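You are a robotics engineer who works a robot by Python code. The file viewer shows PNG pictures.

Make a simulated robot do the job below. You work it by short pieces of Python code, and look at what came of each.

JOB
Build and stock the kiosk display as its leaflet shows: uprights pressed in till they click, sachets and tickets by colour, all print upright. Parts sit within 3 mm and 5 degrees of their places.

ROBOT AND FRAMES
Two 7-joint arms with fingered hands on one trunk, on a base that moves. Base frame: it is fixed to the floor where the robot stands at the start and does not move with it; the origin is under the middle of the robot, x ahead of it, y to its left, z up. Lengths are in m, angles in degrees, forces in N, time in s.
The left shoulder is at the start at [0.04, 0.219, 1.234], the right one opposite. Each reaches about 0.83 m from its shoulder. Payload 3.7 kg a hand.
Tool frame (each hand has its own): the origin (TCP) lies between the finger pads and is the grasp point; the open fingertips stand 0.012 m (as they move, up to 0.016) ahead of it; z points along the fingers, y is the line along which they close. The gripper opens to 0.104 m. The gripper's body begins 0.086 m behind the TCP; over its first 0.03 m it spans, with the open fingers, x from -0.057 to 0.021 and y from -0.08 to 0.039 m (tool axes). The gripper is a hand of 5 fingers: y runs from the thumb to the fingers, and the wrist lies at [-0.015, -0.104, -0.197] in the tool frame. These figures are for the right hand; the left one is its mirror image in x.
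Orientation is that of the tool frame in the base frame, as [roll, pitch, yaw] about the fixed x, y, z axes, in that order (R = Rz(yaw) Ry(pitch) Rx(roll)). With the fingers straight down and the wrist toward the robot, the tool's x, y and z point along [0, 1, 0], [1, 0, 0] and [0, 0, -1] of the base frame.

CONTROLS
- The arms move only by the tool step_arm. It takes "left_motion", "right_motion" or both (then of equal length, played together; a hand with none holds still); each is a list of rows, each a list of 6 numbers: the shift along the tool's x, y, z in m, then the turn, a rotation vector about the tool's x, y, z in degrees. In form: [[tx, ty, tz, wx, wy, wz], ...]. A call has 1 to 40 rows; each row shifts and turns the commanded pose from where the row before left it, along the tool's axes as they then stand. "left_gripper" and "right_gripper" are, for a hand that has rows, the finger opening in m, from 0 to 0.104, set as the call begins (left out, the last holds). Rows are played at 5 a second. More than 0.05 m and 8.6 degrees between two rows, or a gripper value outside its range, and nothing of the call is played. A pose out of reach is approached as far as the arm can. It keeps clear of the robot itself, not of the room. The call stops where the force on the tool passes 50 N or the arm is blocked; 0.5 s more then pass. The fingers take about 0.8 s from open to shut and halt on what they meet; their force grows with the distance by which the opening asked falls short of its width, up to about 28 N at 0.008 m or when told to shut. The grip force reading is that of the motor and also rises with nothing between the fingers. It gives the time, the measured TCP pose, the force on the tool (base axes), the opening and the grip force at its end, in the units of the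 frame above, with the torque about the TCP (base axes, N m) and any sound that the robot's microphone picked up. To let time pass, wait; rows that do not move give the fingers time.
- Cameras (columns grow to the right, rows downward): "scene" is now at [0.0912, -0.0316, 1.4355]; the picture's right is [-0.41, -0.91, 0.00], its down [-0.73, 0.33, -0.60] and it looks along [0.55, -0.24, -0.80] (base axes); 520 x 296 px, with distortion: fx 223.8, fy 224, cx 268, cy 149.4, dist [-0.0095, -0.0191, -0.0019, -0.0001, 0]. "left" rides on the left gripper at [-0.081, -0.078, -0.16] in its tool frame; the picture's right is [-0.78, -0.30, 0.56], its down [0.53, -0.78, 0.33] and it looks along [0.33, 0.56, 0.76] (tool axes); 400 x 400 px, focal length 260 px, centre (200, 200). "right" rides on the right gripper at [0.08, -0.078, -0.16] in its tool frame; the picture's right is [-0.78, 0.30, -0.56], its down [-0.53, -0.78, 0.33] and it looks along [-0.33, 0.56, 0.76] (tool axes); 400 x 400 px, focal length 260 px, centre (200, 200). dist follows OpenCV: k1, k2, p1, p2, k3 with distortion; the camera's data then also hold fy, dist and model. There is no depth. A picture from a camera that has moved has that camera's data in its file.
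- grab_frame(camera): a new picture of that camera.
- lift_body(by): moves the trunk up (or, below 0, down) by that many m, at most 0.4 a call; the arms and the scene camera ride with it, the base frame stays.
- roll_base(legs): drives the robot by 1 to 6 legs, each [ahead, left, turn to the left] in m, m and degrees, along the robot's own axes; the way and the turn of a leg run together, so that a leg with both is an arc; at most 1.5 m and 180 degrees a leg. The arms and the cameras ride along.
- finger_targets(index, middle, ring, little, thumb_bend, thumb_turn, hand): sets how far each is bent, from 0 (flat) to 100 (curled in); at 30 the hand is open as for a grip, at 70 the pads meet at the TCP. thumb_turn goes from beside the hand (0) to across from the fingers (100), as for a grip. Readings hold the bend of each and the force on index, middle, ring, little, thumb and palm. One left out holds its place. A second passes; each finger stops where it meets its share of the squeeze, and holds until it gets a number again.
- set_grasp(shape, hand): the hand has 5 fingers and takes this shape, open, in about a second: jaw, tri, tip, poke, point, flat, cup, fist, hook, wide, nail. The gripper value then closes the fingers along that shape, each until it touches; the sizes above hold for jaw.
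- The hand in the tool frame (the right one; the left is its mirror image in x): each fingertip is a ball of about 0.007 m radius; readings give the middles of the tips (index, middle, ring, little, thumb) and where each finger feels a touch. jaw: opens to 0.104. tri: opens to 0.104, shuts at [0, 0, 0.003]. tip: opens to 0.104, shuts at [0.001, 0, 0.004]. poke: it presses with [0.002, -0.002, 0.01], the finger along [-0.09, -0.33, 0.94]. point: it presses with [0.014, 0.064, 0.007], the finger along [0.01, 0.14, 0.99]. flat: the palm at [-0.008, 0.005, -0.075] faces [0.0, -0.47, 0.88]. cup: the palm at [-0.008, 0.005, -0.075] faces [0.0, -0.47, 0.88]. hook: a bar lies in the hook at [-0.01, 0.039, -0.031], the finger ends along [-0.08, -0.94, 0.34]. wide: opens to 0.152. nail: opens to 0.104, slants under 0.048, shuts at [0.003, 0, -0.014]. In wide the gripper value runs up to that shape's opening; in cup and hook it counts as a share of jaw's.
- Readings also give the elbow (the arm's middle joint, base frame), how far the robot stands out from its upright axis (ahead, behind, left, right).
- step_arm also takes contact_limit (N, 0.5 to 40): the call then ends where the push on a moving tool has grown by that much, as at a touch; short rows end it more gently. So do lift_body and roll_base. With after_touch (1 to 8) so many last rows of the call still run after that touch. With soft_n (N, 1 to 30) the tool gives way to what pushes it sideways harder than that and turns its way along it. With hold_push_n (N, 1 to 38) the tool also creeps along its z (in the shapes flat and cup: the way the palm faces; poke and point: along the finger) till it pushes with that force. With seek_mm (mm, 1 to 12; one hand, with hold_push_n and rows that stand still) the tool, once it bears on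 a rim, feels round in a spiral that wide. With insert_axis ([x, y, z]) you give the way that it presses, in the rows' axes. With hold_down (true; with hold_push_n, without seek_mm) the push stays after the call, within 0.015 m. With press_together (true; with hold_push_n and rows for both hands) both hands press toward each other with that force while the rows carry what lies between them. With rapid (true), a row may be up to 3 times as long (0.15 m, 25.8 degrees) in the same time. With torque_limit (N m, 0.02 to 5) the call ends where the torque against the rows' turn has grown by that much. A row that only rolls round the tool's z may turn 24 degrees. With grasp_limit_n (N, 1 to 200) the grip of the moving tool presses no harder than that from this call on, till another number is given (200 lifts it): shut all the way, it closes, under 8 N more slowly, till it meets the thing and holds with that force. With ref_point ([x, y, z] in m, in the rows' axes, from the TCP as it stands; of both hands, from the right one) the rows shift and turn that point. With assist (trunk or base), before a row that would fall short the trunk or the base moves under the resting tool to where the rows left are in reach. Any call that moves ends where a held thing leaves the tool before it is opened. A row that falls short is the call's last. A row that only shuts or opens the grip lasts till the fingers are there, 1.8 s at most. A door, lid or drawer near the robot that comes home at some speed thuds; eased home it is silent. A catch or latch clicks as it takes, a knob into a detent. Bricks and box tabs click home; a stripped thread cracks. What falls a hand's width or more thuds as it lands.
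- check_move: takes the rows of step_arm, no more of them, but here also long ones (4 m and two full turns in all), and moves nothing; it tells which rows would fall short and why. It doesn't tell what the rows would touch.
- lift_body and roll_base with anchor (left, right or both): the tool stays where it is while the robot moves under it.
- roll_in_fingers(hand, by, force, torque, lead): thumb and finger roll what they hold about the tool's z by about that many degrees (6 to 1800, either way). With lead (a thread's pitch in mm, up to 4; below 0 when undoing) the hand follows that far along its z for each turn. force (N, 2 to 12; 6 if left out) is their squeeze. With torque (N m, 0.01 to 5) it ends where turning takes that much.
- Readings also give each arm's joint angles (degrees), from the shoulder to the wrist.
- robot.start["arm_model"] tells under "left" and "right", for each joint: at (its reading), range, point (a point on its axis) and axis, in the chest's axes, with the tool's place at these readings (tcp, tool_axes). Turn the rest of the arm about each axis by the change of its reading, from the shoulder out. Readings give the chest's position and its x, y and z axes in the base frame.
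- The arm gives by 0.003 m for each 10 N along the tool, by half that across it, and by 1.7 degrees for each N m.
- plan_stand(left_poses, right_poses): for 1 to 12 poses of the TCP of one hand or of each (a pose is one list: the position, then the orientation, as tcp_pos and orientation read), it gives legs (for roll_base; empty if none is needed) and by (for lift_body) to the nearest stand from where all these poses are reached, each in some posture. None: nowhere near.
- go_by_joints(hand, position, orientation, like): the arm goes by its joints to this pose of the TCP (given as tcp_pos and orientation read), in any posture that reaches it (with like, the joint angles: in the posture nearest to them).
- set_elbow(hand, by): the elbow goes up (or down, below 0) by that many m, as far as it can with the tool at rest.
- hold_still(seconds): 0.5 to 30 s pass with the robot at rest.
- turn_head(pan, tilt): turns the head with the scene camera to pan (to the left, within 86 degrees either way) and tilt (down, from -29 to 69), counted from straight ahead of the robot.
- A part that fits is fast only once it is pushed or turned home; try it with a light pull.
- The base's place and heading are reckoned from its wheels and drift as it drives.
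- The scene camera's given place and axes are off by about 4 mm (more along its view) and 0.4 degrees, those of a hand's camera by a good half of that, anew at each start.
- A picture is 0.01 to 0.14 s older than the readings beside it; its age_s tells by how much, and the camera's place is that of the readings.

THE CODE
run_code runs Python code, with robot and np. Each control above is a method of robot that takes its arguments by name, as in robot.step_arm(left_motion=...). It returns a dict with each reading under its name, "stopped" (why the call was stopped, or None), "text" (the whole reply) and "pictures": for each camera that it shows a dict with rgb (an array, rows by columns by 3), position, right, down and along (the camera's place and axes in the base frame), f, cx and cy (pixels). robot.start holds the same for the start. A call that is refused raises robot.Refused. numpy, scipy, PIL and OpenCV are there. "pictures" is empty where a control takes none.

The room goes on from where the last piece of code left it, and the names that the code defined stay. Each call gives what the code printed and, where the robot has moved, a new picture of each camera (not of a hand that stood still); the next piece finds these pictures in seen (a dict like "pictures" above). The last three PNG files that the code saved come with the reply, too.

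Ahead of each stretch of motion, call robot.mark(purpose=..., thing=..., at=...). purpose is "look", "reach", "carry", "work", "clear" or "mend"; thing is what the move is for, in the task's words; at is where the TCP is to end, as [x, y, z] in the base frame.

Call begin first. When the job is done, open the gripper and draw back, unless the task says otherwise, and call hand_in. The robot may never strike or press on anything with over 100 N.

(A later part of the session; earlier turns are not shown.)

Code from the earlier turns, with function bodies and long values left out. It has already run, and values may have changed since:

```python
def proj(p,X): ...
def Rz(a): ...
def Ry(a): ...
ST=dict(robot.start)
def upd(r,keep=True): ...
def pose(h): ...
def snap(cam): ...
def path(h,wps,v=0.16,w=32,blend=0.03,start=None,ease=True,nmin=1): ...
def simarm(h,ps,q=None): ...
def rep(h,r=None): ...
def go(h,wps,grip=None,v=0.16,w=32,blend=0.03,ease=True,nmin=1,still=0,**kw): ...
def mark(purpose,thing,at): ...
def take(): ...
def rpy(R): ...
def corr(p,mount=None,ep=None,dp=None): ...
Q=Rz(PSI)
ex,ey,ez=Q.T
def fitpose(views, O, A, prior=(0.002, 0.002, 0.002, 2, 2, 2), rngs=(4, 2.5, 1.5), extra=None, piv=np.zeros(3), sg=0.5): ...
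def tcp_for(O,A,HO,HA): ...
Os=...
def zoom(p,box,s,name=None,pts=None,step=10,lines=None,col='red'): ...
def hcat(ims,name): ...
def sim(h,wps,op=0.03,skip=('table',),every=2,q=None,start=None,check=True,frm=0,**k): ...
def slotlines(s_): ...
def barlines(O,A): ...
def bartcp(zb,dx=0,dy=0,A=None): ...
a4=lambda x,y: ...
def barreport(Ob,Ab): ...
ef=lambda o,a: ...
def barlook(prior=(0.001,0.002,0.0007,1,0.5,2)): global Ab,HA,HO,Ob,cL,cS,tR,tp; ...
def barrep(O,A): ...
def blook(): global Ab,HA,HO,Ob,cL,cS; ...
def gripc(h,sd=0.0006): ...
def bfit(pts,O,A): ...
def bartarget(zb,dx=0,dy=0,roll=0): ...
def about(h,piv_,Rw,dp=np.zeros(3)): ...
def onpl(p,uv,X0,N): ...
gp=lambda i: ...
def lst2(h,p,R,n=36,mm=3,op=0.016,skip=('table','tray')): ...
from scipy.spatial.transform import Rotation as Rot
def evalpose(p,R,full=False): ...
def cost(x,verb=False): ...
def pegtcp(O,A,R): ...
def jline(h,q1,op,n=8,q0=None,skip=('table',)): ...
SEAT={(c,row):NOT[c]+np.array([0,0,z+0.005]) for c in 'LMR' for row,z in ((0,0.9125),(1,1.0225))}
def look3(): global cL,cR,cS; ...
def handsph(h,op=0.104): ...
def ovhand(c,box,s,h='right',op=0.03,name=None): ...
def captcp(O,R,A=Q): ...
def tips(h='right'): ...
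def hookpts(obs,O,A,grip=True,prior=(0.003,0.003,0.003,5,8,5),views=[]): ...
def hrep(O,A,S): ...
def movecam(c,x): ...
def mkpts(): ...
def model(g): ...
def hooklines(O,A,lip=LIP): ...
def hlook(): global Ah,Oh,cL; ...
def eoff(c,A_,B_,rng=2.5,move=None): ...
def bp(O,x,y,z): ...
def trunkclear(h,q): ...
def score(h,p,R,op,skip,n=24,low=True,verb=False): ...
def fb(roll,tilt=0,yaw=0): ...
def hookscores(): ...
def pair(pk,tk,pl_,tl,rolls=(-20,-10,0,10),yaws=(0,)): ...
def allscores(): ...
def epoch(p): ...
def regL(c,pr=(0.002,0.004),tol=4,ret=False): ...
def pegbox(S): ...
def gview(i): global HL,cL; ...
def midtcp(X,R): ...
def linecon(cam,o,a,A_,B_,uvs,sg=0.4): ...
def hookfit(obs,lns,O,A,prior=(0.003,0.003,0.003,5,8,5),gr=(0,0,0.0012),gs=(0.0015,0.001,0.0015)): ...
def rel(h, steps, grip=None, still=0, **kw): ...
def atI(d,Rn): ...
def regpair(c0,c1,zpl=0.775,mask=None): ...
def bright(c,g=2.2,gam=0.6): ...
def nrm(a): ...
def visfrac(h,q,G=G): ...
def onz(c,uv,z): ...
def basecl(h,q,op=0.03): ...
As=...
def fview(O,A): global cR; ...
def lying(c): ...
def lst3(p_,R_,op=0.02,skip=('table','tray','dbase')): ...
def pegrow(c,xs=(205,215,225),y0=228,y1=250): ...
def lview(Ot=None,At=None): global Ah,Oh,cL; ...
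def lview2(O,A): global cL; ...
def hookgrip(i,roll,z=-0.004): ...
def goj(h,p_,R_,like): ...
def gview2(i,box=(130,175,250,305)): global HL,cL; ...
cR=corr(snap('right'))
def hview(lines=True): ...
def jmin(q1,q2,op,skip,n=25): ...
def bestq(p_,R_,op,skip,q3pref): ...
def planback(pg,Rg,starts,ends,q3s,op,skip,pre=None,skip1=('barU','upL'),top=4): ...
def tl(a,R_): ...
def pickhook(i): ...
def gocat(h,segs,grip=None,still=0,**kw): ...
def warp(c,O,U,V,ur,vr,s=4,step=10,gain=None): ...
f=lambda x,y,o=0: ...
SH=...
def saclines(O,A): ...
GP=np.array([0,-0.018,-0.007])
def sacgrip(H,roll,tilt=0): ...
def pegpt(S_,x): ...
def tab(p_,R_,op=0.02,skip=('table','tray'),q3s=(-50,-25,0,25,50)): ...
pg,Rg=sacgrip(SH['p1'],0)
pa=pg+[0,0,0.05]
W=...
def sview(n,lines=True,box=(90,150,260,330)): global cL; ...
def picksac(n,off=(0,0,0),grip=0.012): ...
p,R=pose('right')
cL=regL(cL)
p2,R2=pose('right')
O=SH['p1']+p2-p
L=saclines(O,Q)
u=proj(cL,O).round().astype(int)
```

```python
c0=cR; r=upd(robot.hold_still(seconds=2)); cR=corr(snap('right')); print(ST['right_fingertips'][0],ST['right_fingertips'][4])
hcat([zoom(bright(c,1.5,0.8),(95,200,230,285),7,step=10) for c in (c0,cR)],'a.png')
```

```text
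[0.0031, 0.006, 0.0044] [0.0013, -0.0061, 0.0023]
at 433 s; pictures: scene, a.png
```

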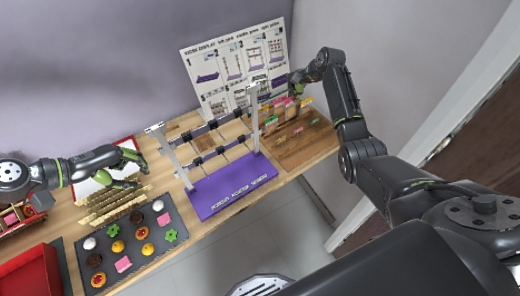

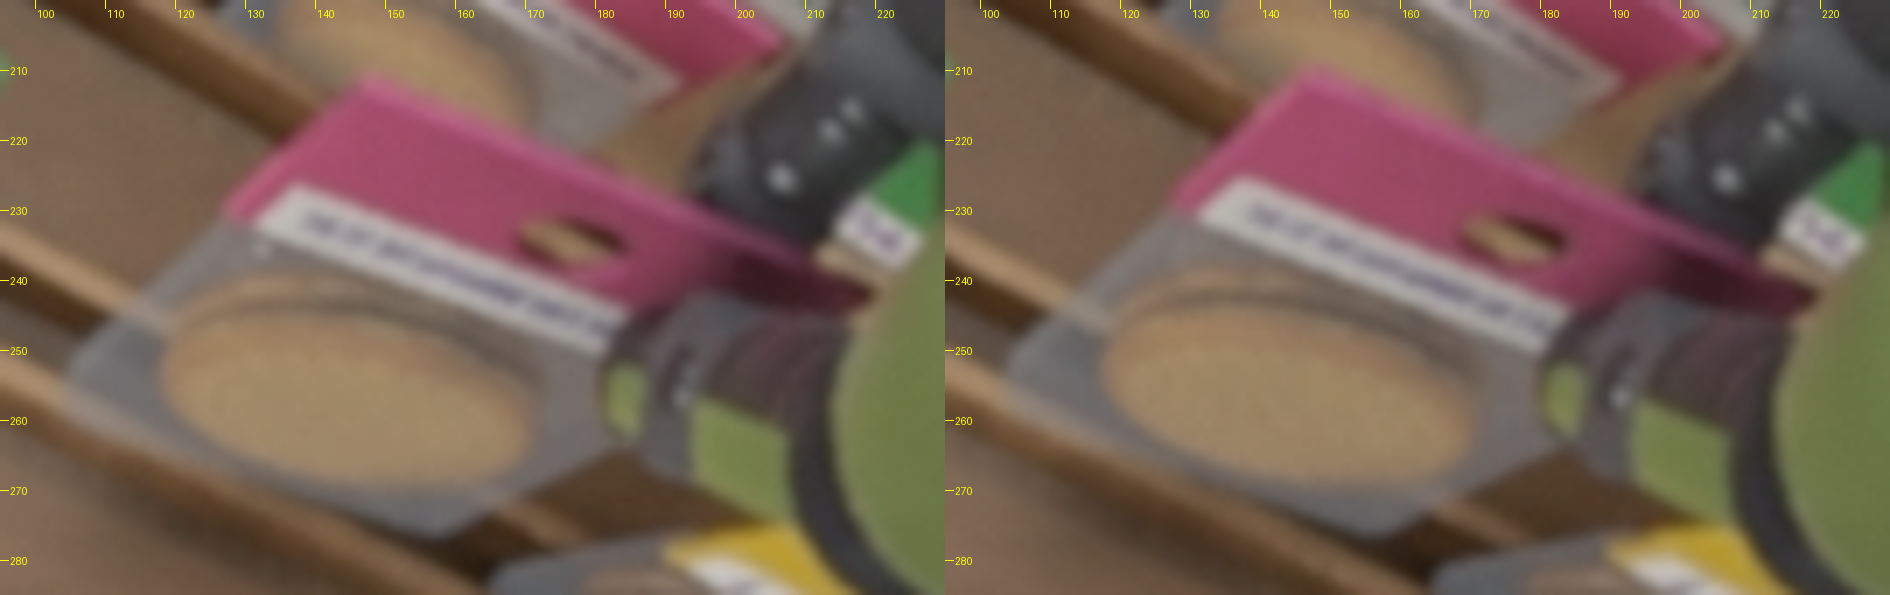

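```python
SP={'H':(-.001,0,0),'TL':(0,.03,.012),'TR':(0,-.03,.012),'BL':(-.001,.03,-.0215),'BR':(-.001,-.03,-.0215),'pL':(-.0045,.029,-.082),'pR':(-.0045,-.029,-.082),'lTL':(-.001,.0275,-.0083),'lBL':(-.001,.0275,-.0205),'lTR':(-.001,-.0275,-.0083),'lBR':(-.001,-.0275,-.0205)}
def sacfit(obs,O,A,lns=(),prior=(0.004,0.004,0.004,10,15,15),gs=(0.0012,0.002,0.002),gr=None):
    T=tips(); mid=(T[0]+T[4])/2; gr=GP if gr is None else gr
    def ef(o,a):
        r=[(proj(c_,o+a@np.array(SP[n]))-uv)/(0.6 if n[0]!='p' else 1.2) for c_,d in obs for n,uv in d.items()]
        r+=[linecon(c_,o,a,SP.get(A_,A_),SP.get(B_,B_),uv) for c_,A_,B_,uv in lns]
        r.append((a.T@(mid-o)-gr)/np.array(gs)); return np.concatenate(r)
    o,a=fitpose([],O,A,extra=ef,prior=prior,rngs=(1,)); print(ef(o,a).round(1)); return o,a
def srep(O,A,S_):
    tip=pegpt(S_,-0.0645); print('hole rel tip',((O-tip)@Q*1e3).round(1),'rpy',Rot.from_matrix(Q.T@A).as_euler('xyz',degrees=True).round(1))
p,R=pose('right')
O2,A2=sacfit([(cR,{'TL':(146.5,210),'BL':(127,230),'TR':(219.5,242),'H':(176,234.3),'pL':(103,256.5),'pR':(157,277.5),'lTL':(137.5,225.3),'lBL':(131,231)})],O,Q@Rz(12)@Ry(8))
print((O2-O)@Q*1e3,Rot.from_matrix(Q.T@A2).as_euler('xyz',degrees=True))
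L=saclines(O2,A2)
hcat([zoom(bright(cR,1.3,0.85),(90,190,240,300),7,step=10,lines=L),zoom(cL,(u[0]-25,u[1]-20,u[0]+35,u[1]+45),12,step=5,lines=L)],'a.png')
SO=R.T@(O2-p); SAa=R.T@A2
```

```text
fit mm [ 2.4 -1.  -1.8] deg [-0.09 -1.24 -3.77] sd [0.8 0.6 1.5] [0.68 0.67 0.68] rms 1.00 n 25
[-0.2  0.2 -0.2 -0.   0.8  0.5  1.2  0.4 -0.9  1.3  2.1 -0.4 -0.6 -1.2 -0.7 -0.4 -2.8  1.4  1.5]
[ 2.2863 -0.5732 -2.0953] [-0.5816  6.7375  8.204 ]
at 433 s; pictures: a.png
```

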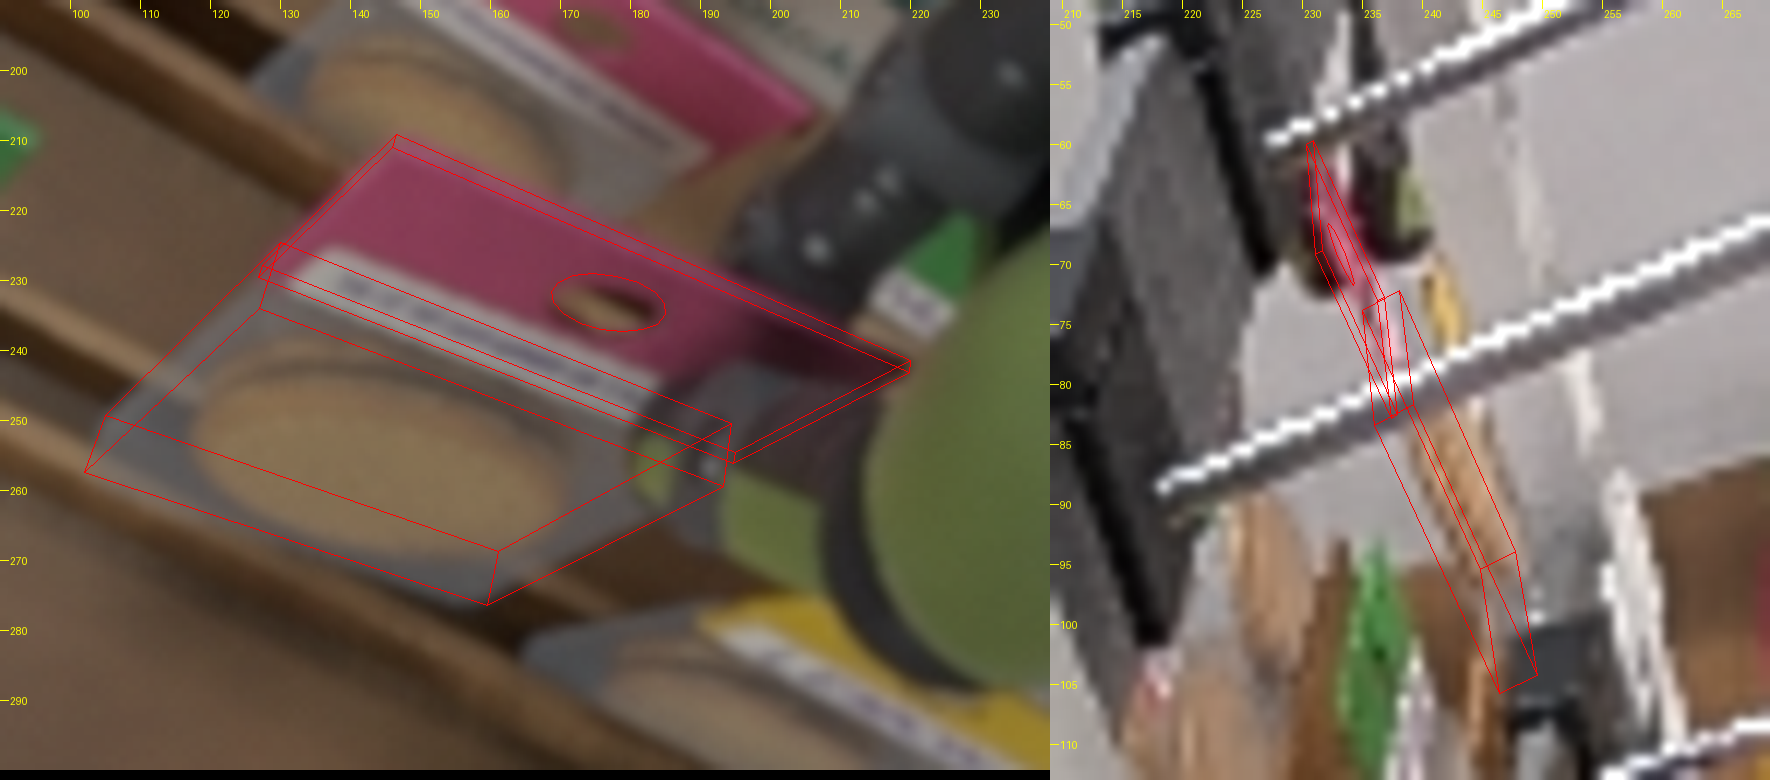

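```python
S=SEAT[('L',0)]
def hangpose(S_,x,tilt,dz=0,yaw=0): return tcp_for(pegpt(S_,x)+[0,0,dz],Q@Rz(yaw)@Ry(-tilt),SO,SAa)
pt,Rt=hangpose(S,-0.074,21); print(pt,rpy(Rt))
p,R=pose('right')
W=[(np.array([0.56,-0.385,0.902]),tl(6,R)),(np.array([0.505,-0.28,0.905]),tl(14,R)),(np.array([0.49,-0.12,0.905]),tl(-5,Rt)),(pt-0.025*ex+[0,-0.01,0.002],Rt),(pt,Rt)]
q_,_=sim('right',W,op=0.002,skip=('table','sachF'),v=0.13,every=2)
ps=path('right',W,v=0.13); o=simarm('right',ps); print([round(trunkclear('right',o_[0]),2) for o_ in o])
pf,Rf=hangpose(S,-0.035,21,dz=-0.002); tab(pf,Rf,0.002,skip=('table','pegL0'),q3s=(-60,-45,-30,-15))
```

```text
[ 0.5173 -0.0019  0.9025] [152.57207118411017, -4.570399571375156, 80.7350003040589]
22 rows: every row is in reach
   [ 0.64  -0.393  0.892] [ 43  21   7  60  28 -72 -27] e0.000 E [ 0.29 -0.26  1.03] (0.021, 'tray:12')
   [ 0.62  -0.391  0.895] [ 37  22   9  68  29 -74 -27] e0.000 E [ 0.27 -0.26  1.01] (0.024, 'tray:0')
   [ 0.573 -0.384  0.9  ] [ 26  23  14  84  33 -77 -25] e0.000 E [ 0.22 -0.25  0.98] (0.044, 'post:26')
   [ 0.542 -0.35   0.903] [ 16  20  17  98  34 -77 -22] e0.000 E [ 0.18 -0.23  0.96] (0.047, 'post:27')
   [ 0.518 -0.305  0.904] [  8  15  17 110  32 -76 -20] e0.000 E [ 0.14 -0.2   0.94] (0.068, 'post:28')
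   [ 0.503 -0.257  0.905] [  1  10  16 120  27 -74 -17] e0.000 E [ 0.12 -0.16  0.92] (0.068, 'upR:1')
   [ 0.498 -0.206  0.905] [ -4   2  11 126  18 -70 -13] e0.000 E [ 0.1  -0.11  0.92] (0.054, 'upR:1')
   [ 0.493 -0.156  0.905] [ -9  -6   4 131   8 -65 -11] e0.000 E [ 0.08 -0.06  0.92] (0.022, 'pegR0:0')
   [ 0.491 -0.105  0.905] [-16 -14  -3 132  -2 -57 -10] e0.000 E [ 0.06 -0.01  0.93] (0.025, 'pegR0:0')
   [ 0.491 -0.054  0.905] [-21 -21 -11 131 -11 -49 -10] e0.000 E [0.04 0.03 0.95] (0.018, 'pegM0:0')
   [ 0.499 -0.009  0.904] [-24 -22 -19 127 -22 -43  -2] e0.000 E [0.03 0.05 0.96] (0.02, 'pegL0:0')
   [ 0.517 -0.002  0.903] [-20 -22 -20 123 -25 -43   1] e0.000 E [0.05 0.04 0.95] (0.004, 'pegL0:0')
[0.22, 0.22, 0.21, 0.2, 0.19, 0.18, 0.16, 0.15, 0.13, 0.11, 0.1, 0.08, 0.05, 0.03, 0.01, -0.02, -0.04, -0.06, -0.08, -0.09, -0.09, -0.09, -0.09]
     [ 23  23 -62 116 -25 -74  69] 27 (0.008, 'pegL1:15') 0.09
     [  9  13 -46 116 -29 -66  53] 27 (0.008, 'pegL1:15') 0.06
     [ -5  -6 -28 116 -29 -53  26] 16 (0.008, 'pegL1:15') -0.03
     [-12 -21 -18 116 -25 -45   5] 1 (0.007, 'pegL1:15') -0.09
at 433 s; pictures: scene
```

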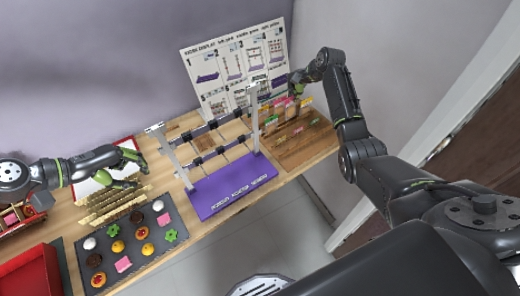

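```python
pt,Rt=hangpose(S,-0.077,21)
W=[(np.array([0.56,-0.385,0.902]),tl(6,R)),(np.array([0.50,-0.28,0.905]),tl(14,R)),(np.array([0.485,-0.12,0.905]),tl(-7,Rt)),(pt-0.024*ex+[0,-0.008,0.002],Rt),(pt,Rt)]
mark('carry','pink sachet to the lower left peg',pt)
r=go('right',W,v=0.13)
def peglines(S_): return [(pegpt(S_,-0.005),pegpt(S_,-0.0645))]
def slook(lines=True):
    global cL,Os,As
    look3(); cL=regL(cL); p,R=pose('right'); Os=p+R@SO; As=R@SAa; srep(Os,As,S); sshow()
def sshow():
    L=saclines(Os,As)+peglines(S); u=proj(cL,Os).round().astype(int)
    for nm,l_ in (('a.png',L),('b.png',None)):
        hcat([zoom(bright(cR,1.3,0.85),(95,185,230,295),7,step=10,lines=l_),zoom(cL,(u[0]-65,u[1]-35,u[0]+35,u[1]+70),8,step=10,lines=l_)],nm)
slook(); zoom(cL,(150,0,400,250),4,name='c.png',step=20)
```

```text
right t 438.9 stop: None p [0.515, -0.0031, 0.8998] o [152.7, -4.4, 81.0] F [0.1, 0.2, -0.7] M [0.03, 0.0, 0.0] w 0.0 g 7.7 ff [7.8, 0.0, 0.0, 0.1, 8.0, 0.0] 
   q [0.2, 12.7, -43.9, 124.1, -32.3, -65.3, 47.6] E [0.1048, -0.1575, 0.9216]
   >> right joints allow a turn about the tool's z of: [30.0, -320.0]
regL n 103 [ 0.8  -0.11 -0.85 -0.04  0.08  0.04] med 0.13
hole rel tip [-11.8  -1.3  -1.9] rpy [ -0.2 -20.9   0.3]
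at 439 s; pictures: scene, right, a.png, b.png, c.png
```

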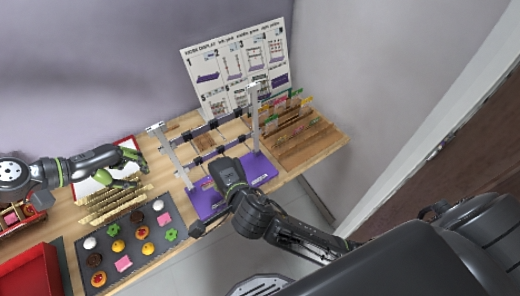

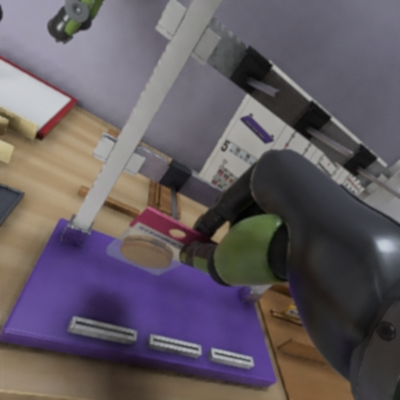

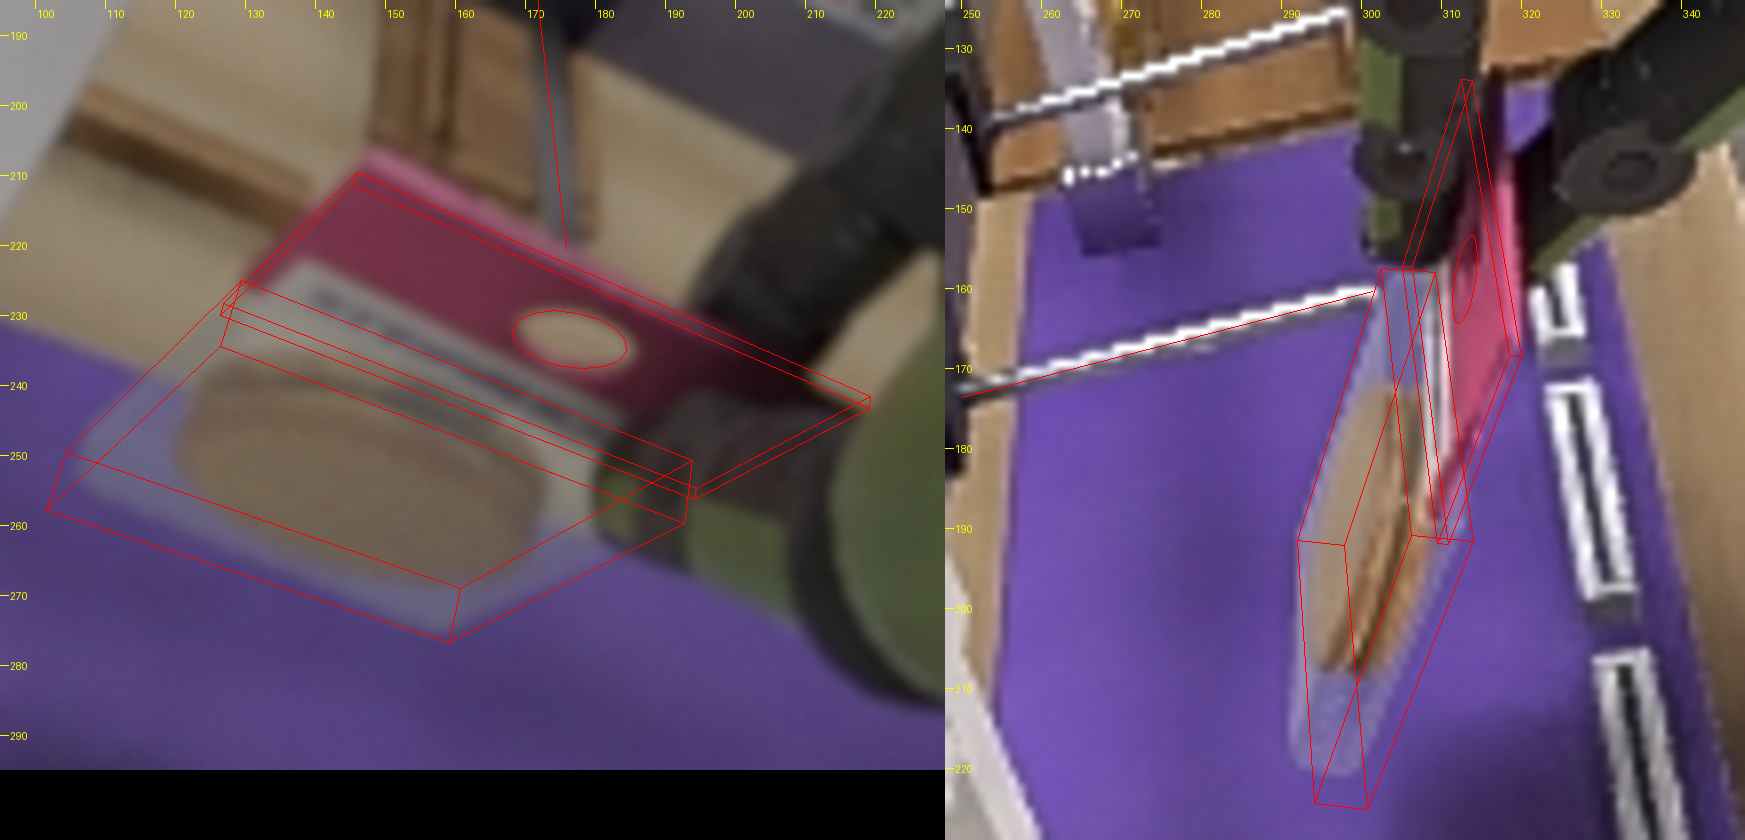

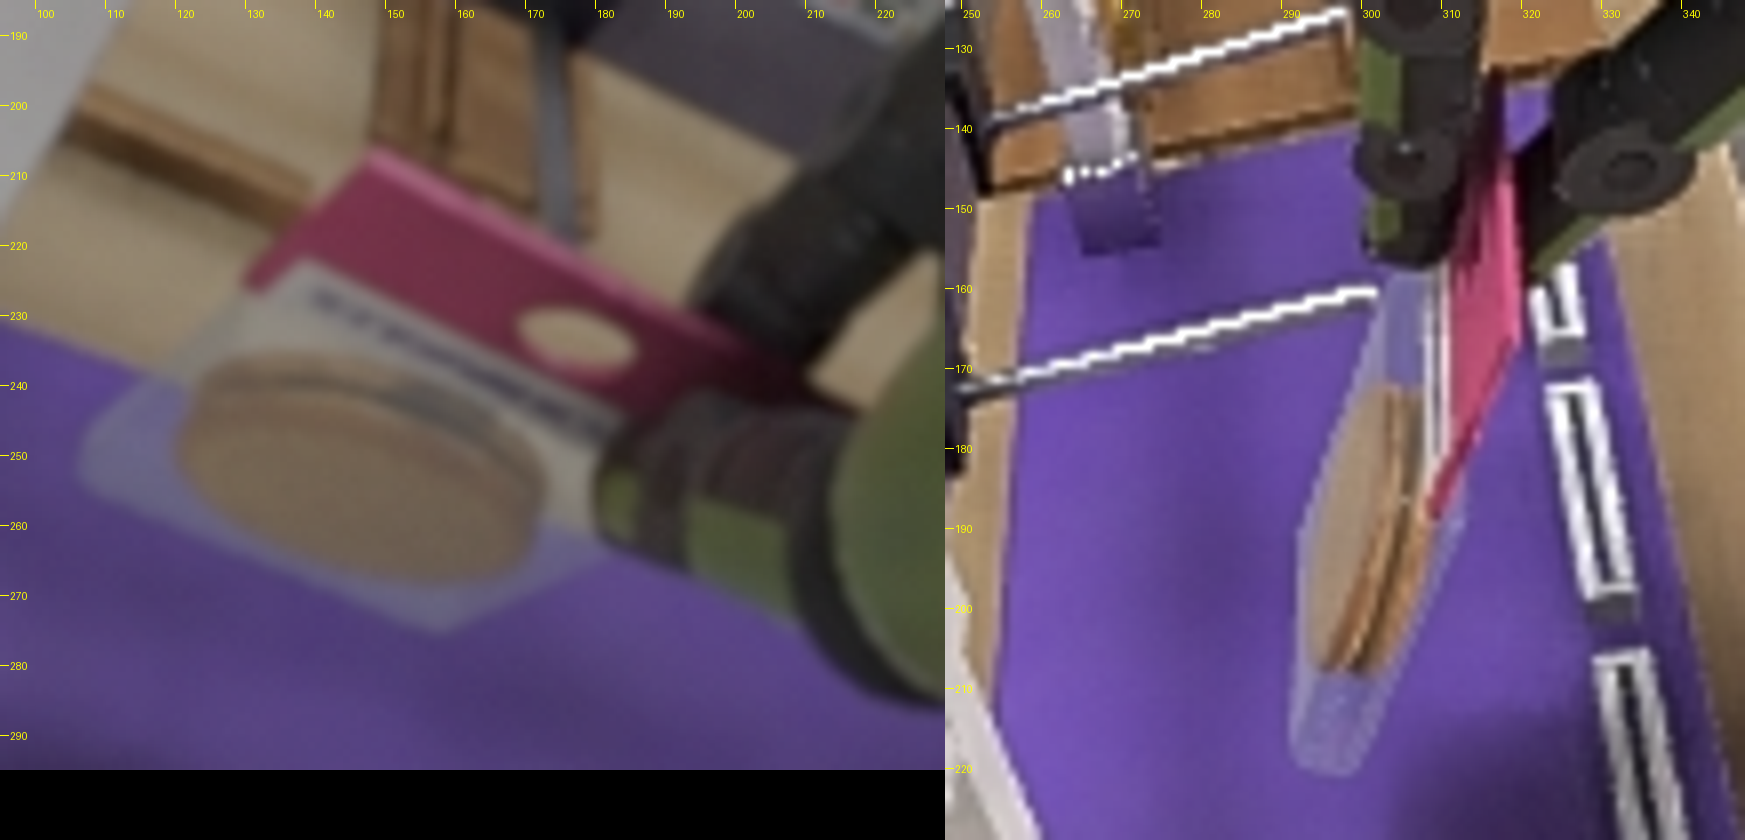

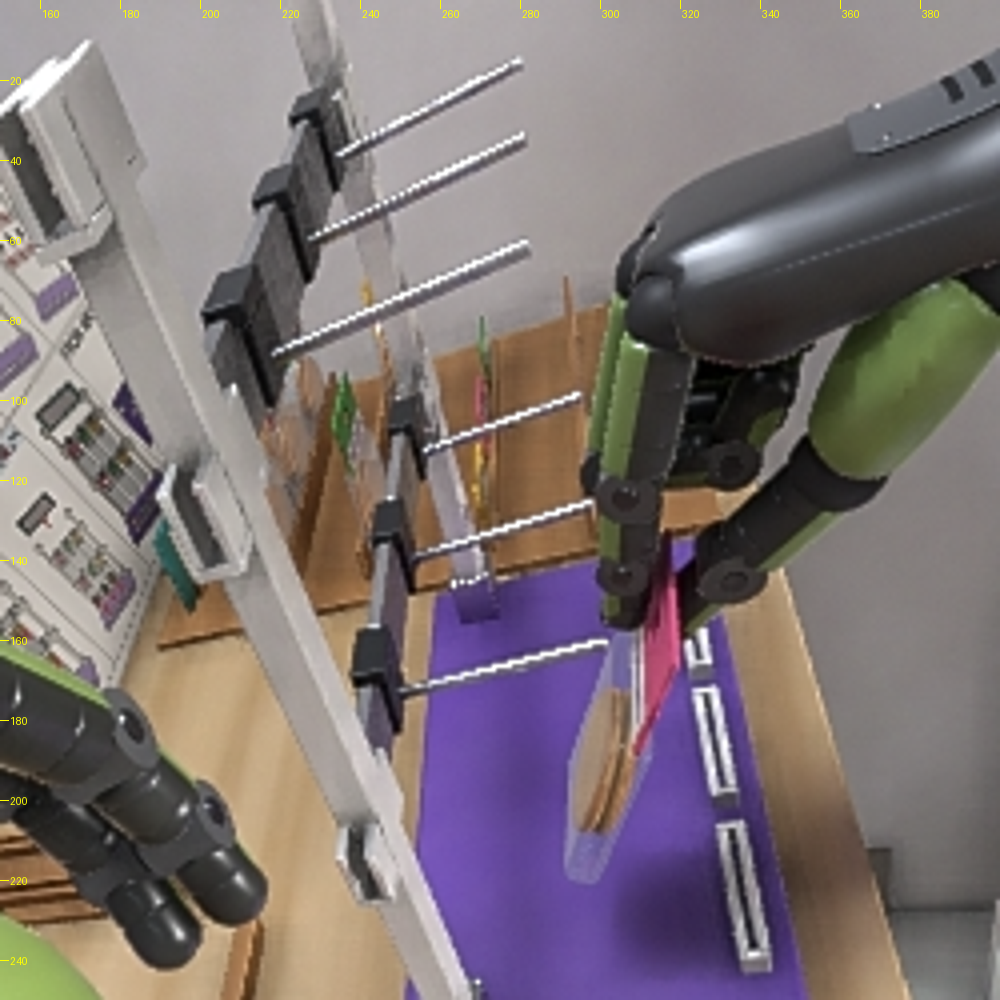

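```python
SP.update({'mBL':(0,.03,-.0215),'mBR':(0,-.03,-.0215),'pM':(0,.029,-.082)})
O2,A2=sacfit([(cR,{'TL':(148.3,206.3),'BL':(129.5,225.5),'H':(177.5,233.5),'pL':(105.3,254.5),'pR':(158.5,276),'lTL':(139,221.7)}),(cL,{'TL':(319,166.7),'TR':(316.7,133),'mBL':(308.8,189),'pM':(295.5,221.3)})],Os,As)
srep(O2,A2,S); Os,As=O2,A2; sshow()
p,R=pose('right'); SO=R.T@(O2-p); SAa=R.T@A2; print(ST['right_fingertips'][0],ST['right_fingertips'][4])
```

```text
fit mm [-0.4  0.1  3.1] deg [-0.18 -1.55 -4.22] sd [0.3 0.3 0.6] [0.67 0.61 0.64] rms 0.87 n 29
[-0.2  0.5 -1.2  0.9  0.8  0.4 -1.2 -1.   1.5  0.7 -0.3 -1.1 -0.7 -1.   0.1 -1.8 -0.2  1.3 -0.7  1.2 -1.4  0.9 -0.6]
hole rel tip [-13.3  -1.2   0.8] rpy [  1.3 -22.4  -4.2]
[0.0019, 0.006, 0.005] [0.0013, -0.0056, 0.0041]
at 439 s; pictures: a.png, b.png
```

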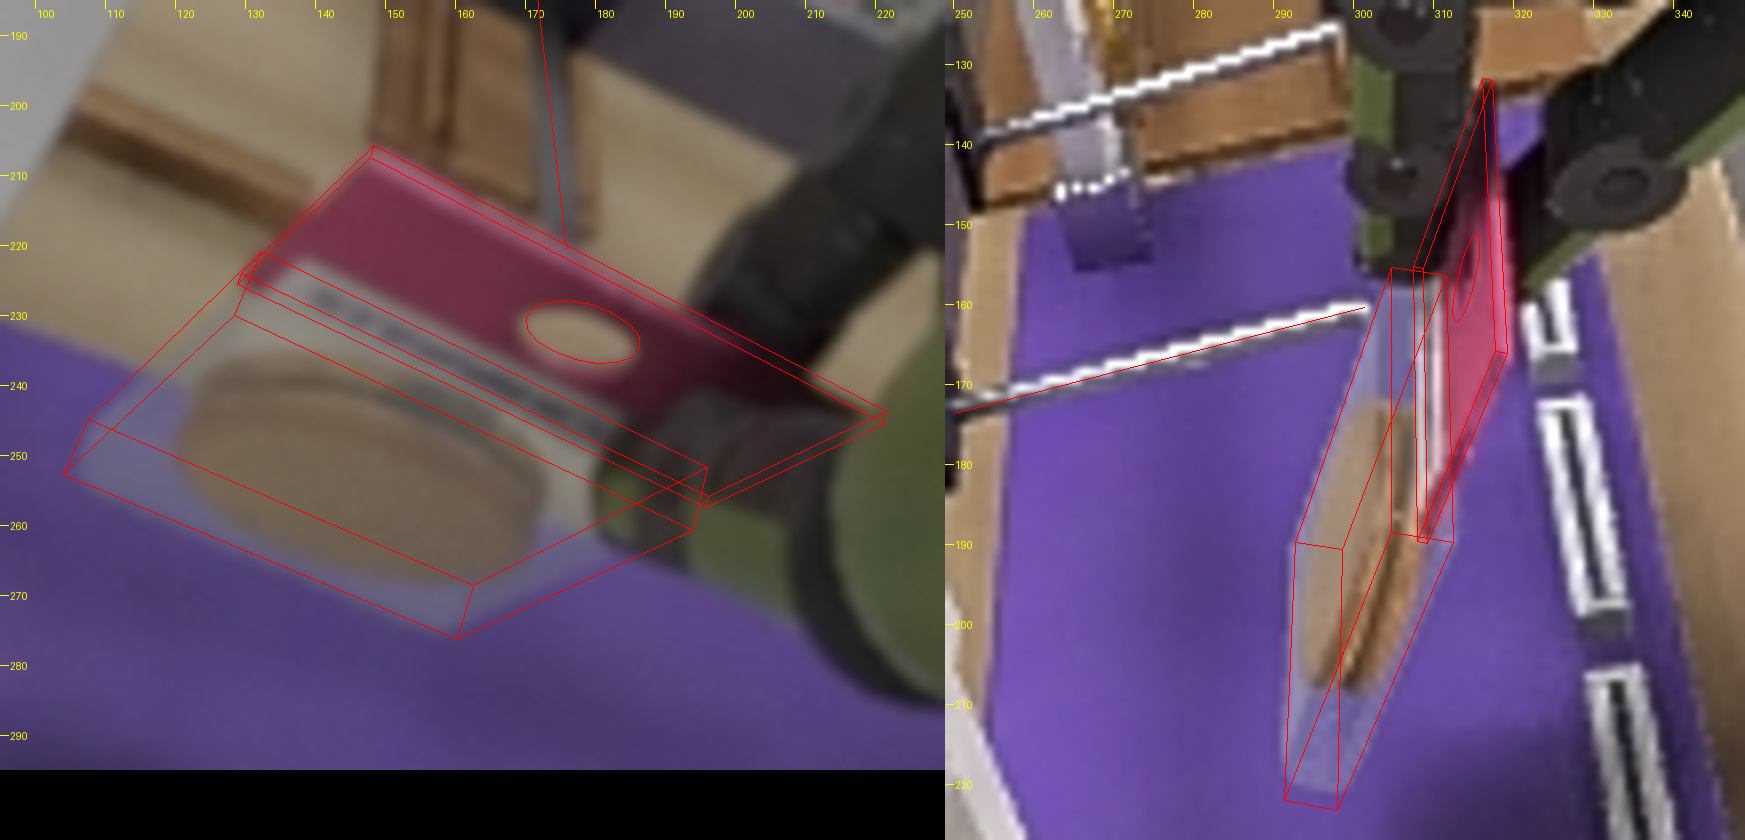

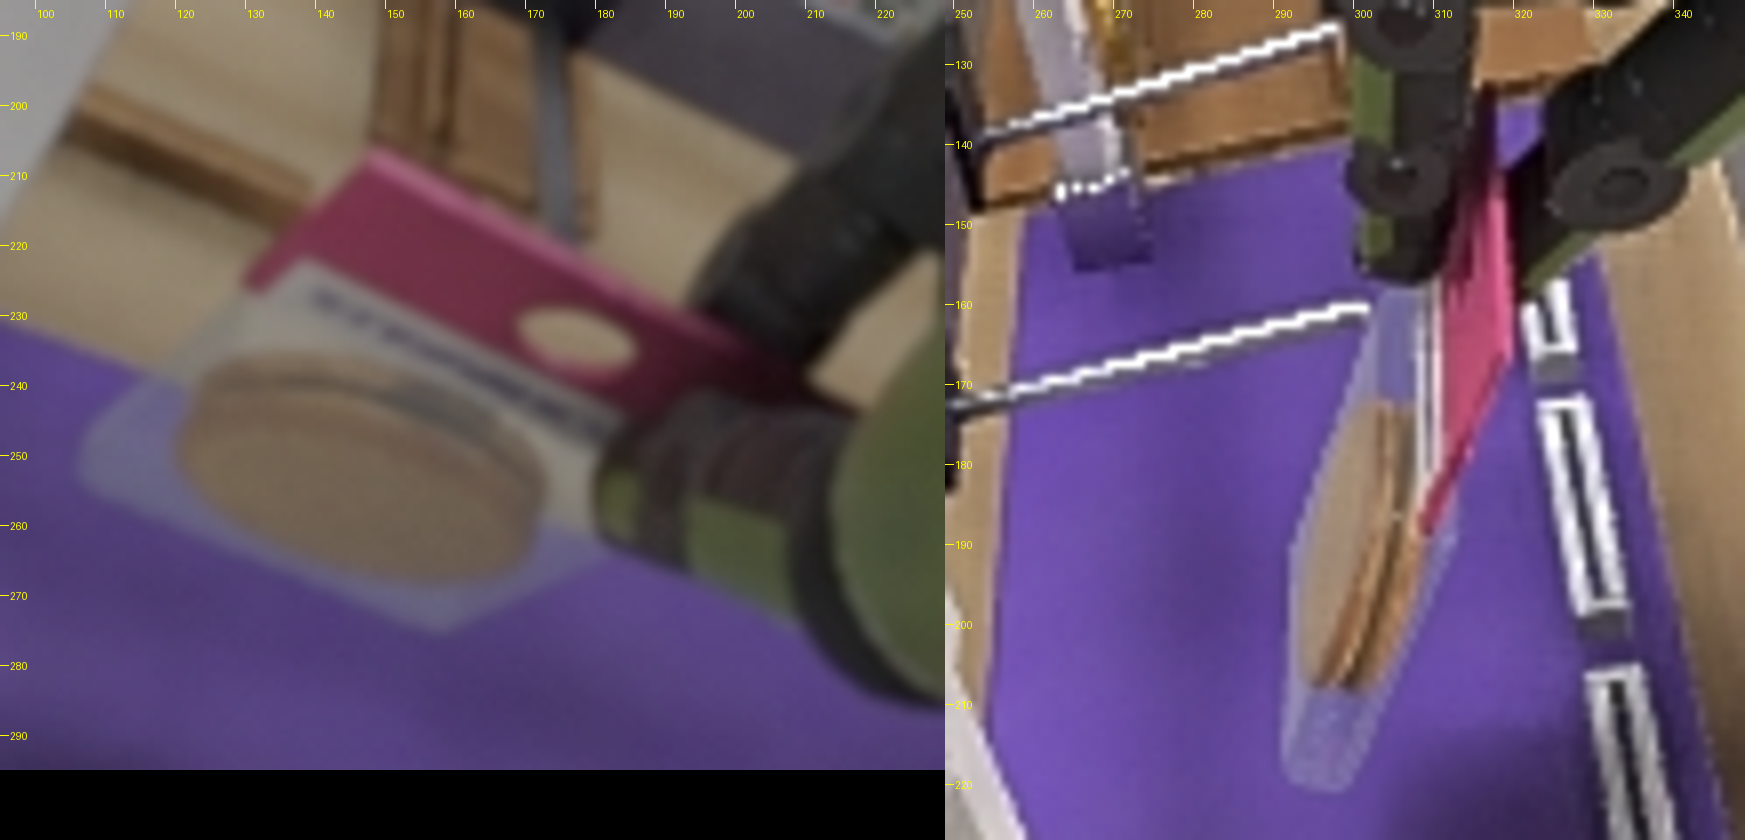

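```python
def srel(steps,**k):
    # steps: (x along peg [m], dz [mm], dy [mm], tilt, yaw): targets for the hole, applied as a change from the fitted pose
    p,R=pose('right'); so=R.T@(Os-p); sa=R.T@As
    W=[tcp_for(pegpt(S,x)+Q@np.array([0,dy,dz])/1e3,Q@Rz(yaw)@Ry(-tilt),so,sa) for x,dz,dy,tilt,yaw in steps]
    return go('right',W,blend=0.002,w=15,**k)
mark('carry','pink sachet onto the lower left peg',hangpose(S,-0.056,19)[0])
r=srel([(-0.069,0,0,19.5,-1),(-0.056,0,0,19,0)],v=0.025,contact_limit=2)
slook(); zoom(cL,(200,0,400,250),4,name='c.png',step=20)
```

```text
right t 441.0 stop: None p [0.539, -0.0041, 0.8984] o [155.9, -2.8, 84.1] F [-0.1, 0.1, -0.4] M [0.0, 0.01, 0.02] w 0.0 g 7.9 ff [7.9, 0.1, 0.0, 0.0, 8.0, 0.0] 
   q [6.2, 12.4, -42.6, 120.8, -23.0, -67.1, 42.2] E [0.1348, -0.1648, 0.9266]
   >> right joints allow a turn about the tool's z of: [30.0, -310.0]
regL n 103 [ 0.7  -0.16 -0.8  -0.02  0.06  0.05] med 0.13
hole rel tip [10.  -1.1 -1.1] rpy [ -0.2 -19.1  -0.4]
at 441 s; pictures: scene, right, a.png, b.png, c.png
```

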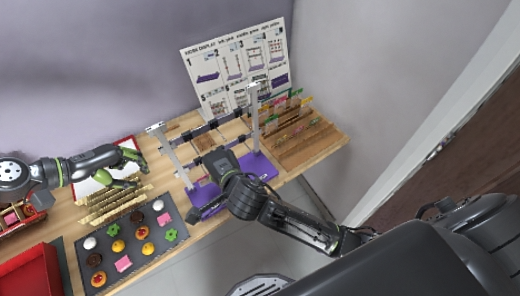

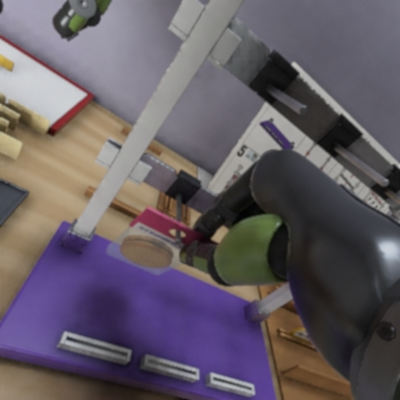

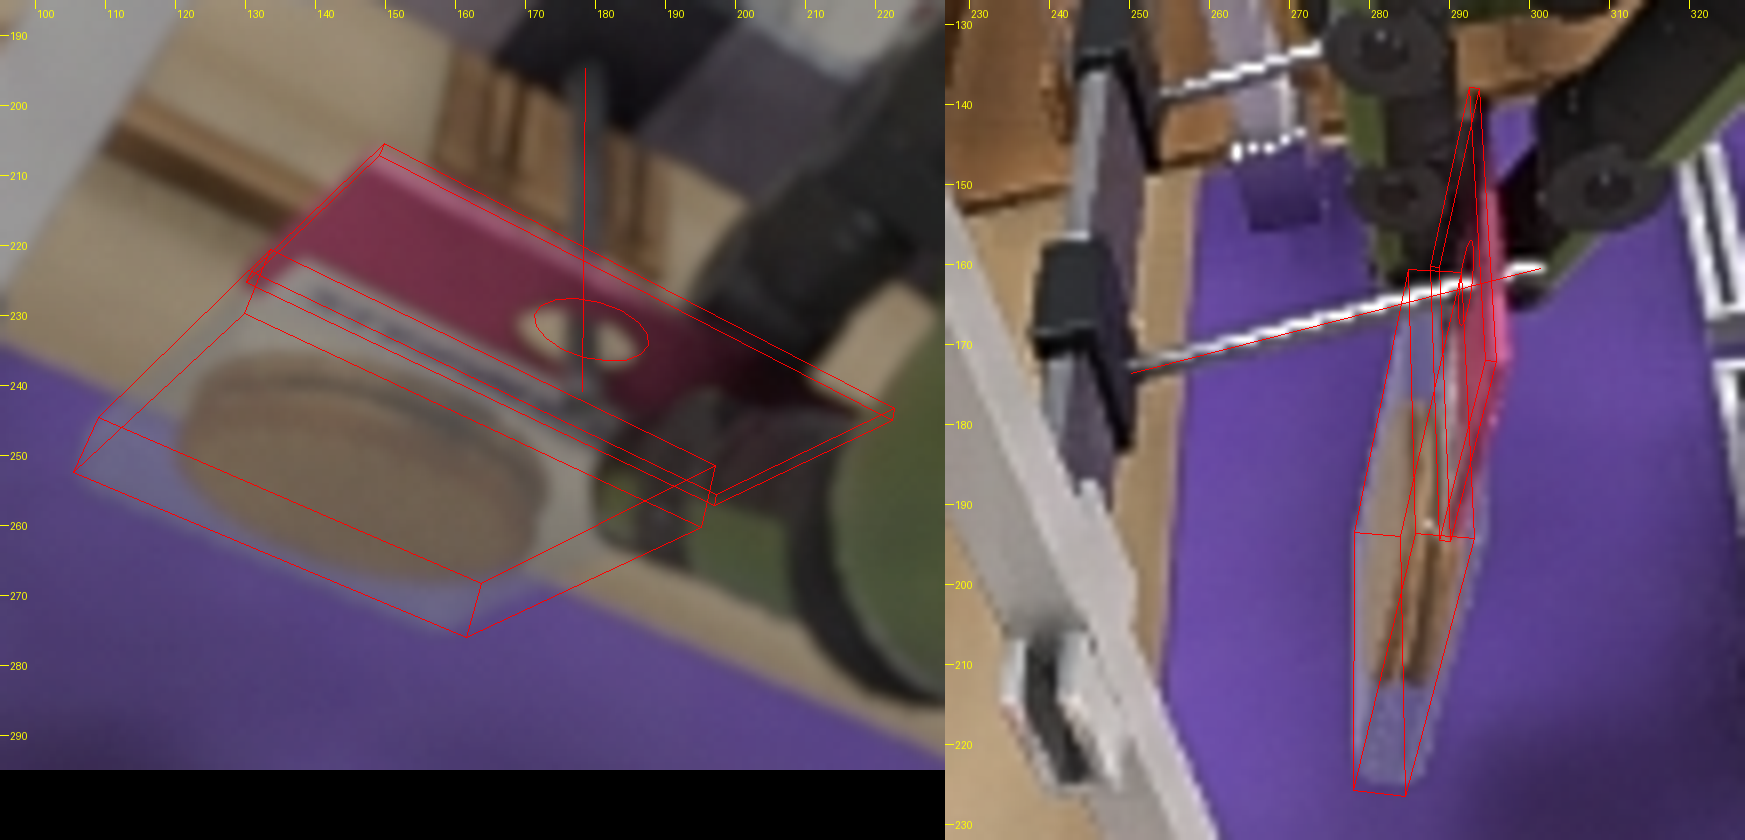

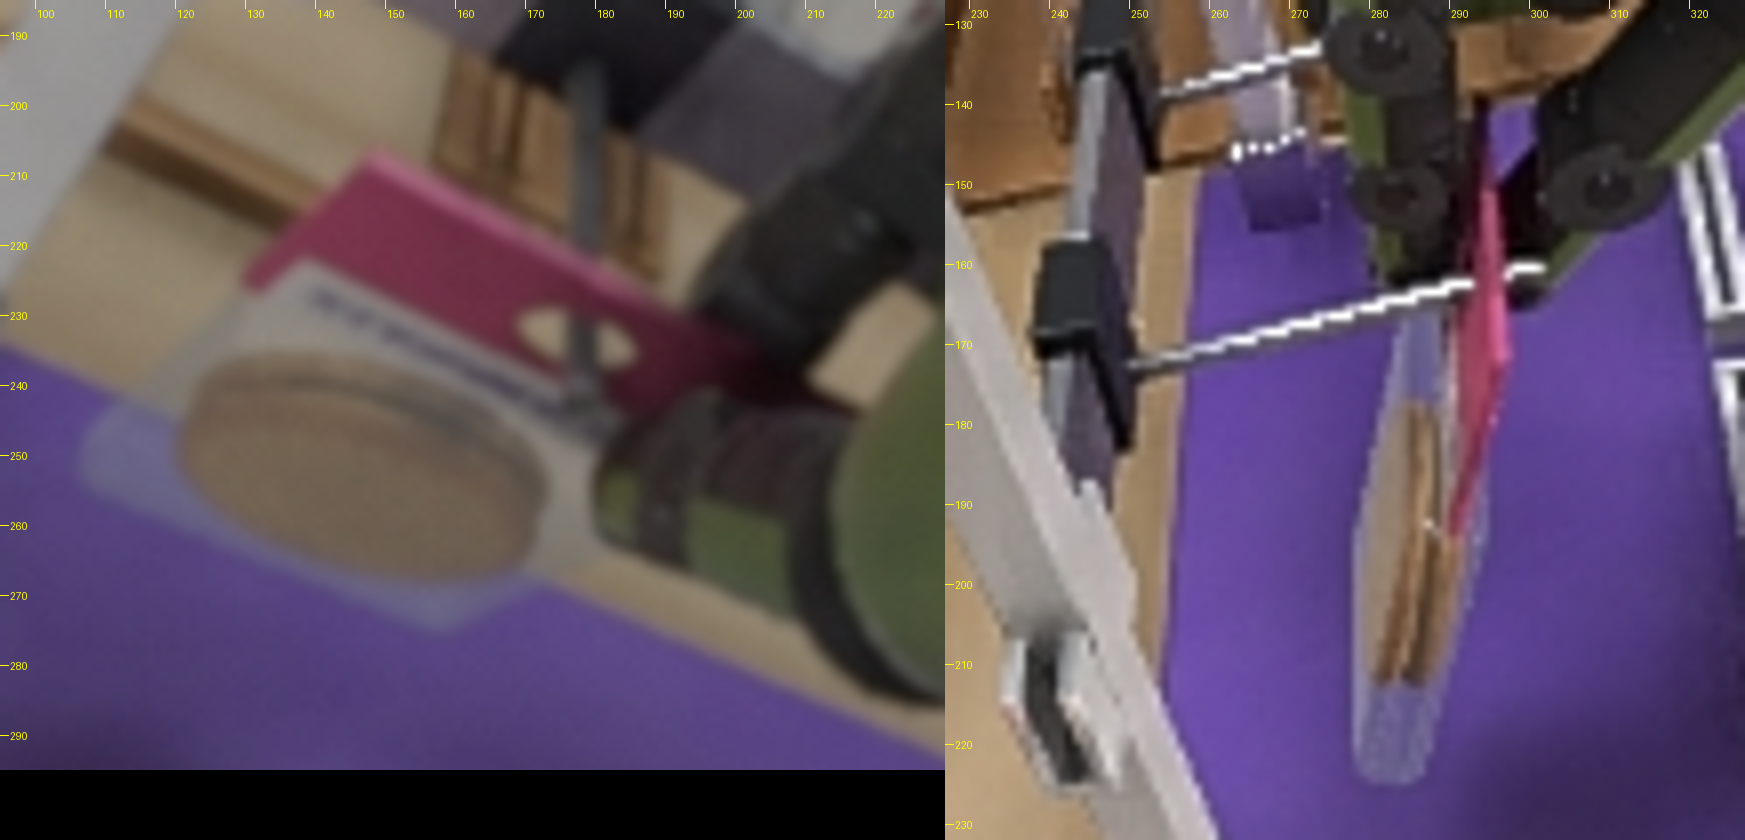

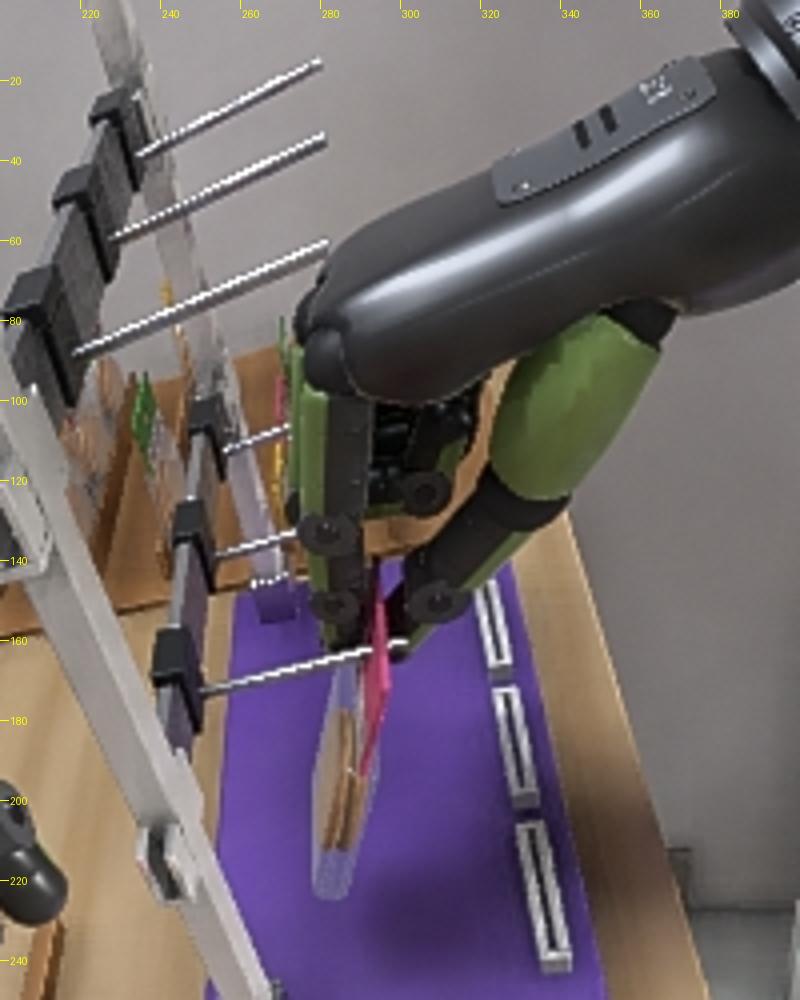

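```python
mark('carry','pink sachet along the lower left peg',hangpose(S,-0.0335,16)[0])
r=srel([(-0.037,0,-0.3,16.5,0),(-0.0330,-2.3,-0.5,16,0)],v=0.03,contact_limit=2)
slook(); zoom(cL,(200,0,400,250),4,name='c.png',step=20)
```

```text
right t 442.7 stop: None p [0.5607, -0.0029, 0.8953] o [158.7, -2.8, 84.6] F [0.1, 0.7, -0.6] M [0.0, 0.0, 0.0] w 0.0 g 7.9 ff [7.6, 0.1, 0.0, 0.0, 7.7, 0.1] 
   q [13.0, 13.2, -44.4, 116.3, -17.4, -69.9, 44.1] E [0.1683, -0.1746, 0.9335]
   >> right joints allow a turn about the tool's z of: [40.0, -290.0]
regL n 103 [ 0.93 -0.01 -0.97 -0.06  0.09  0.03] med 0.16
hole rel tip [31.7  1.  -4.2] rpy [ -0.  -16.3   0.2]
at 443 s; pictures: scene, right, a.png, b.png, c.png
```

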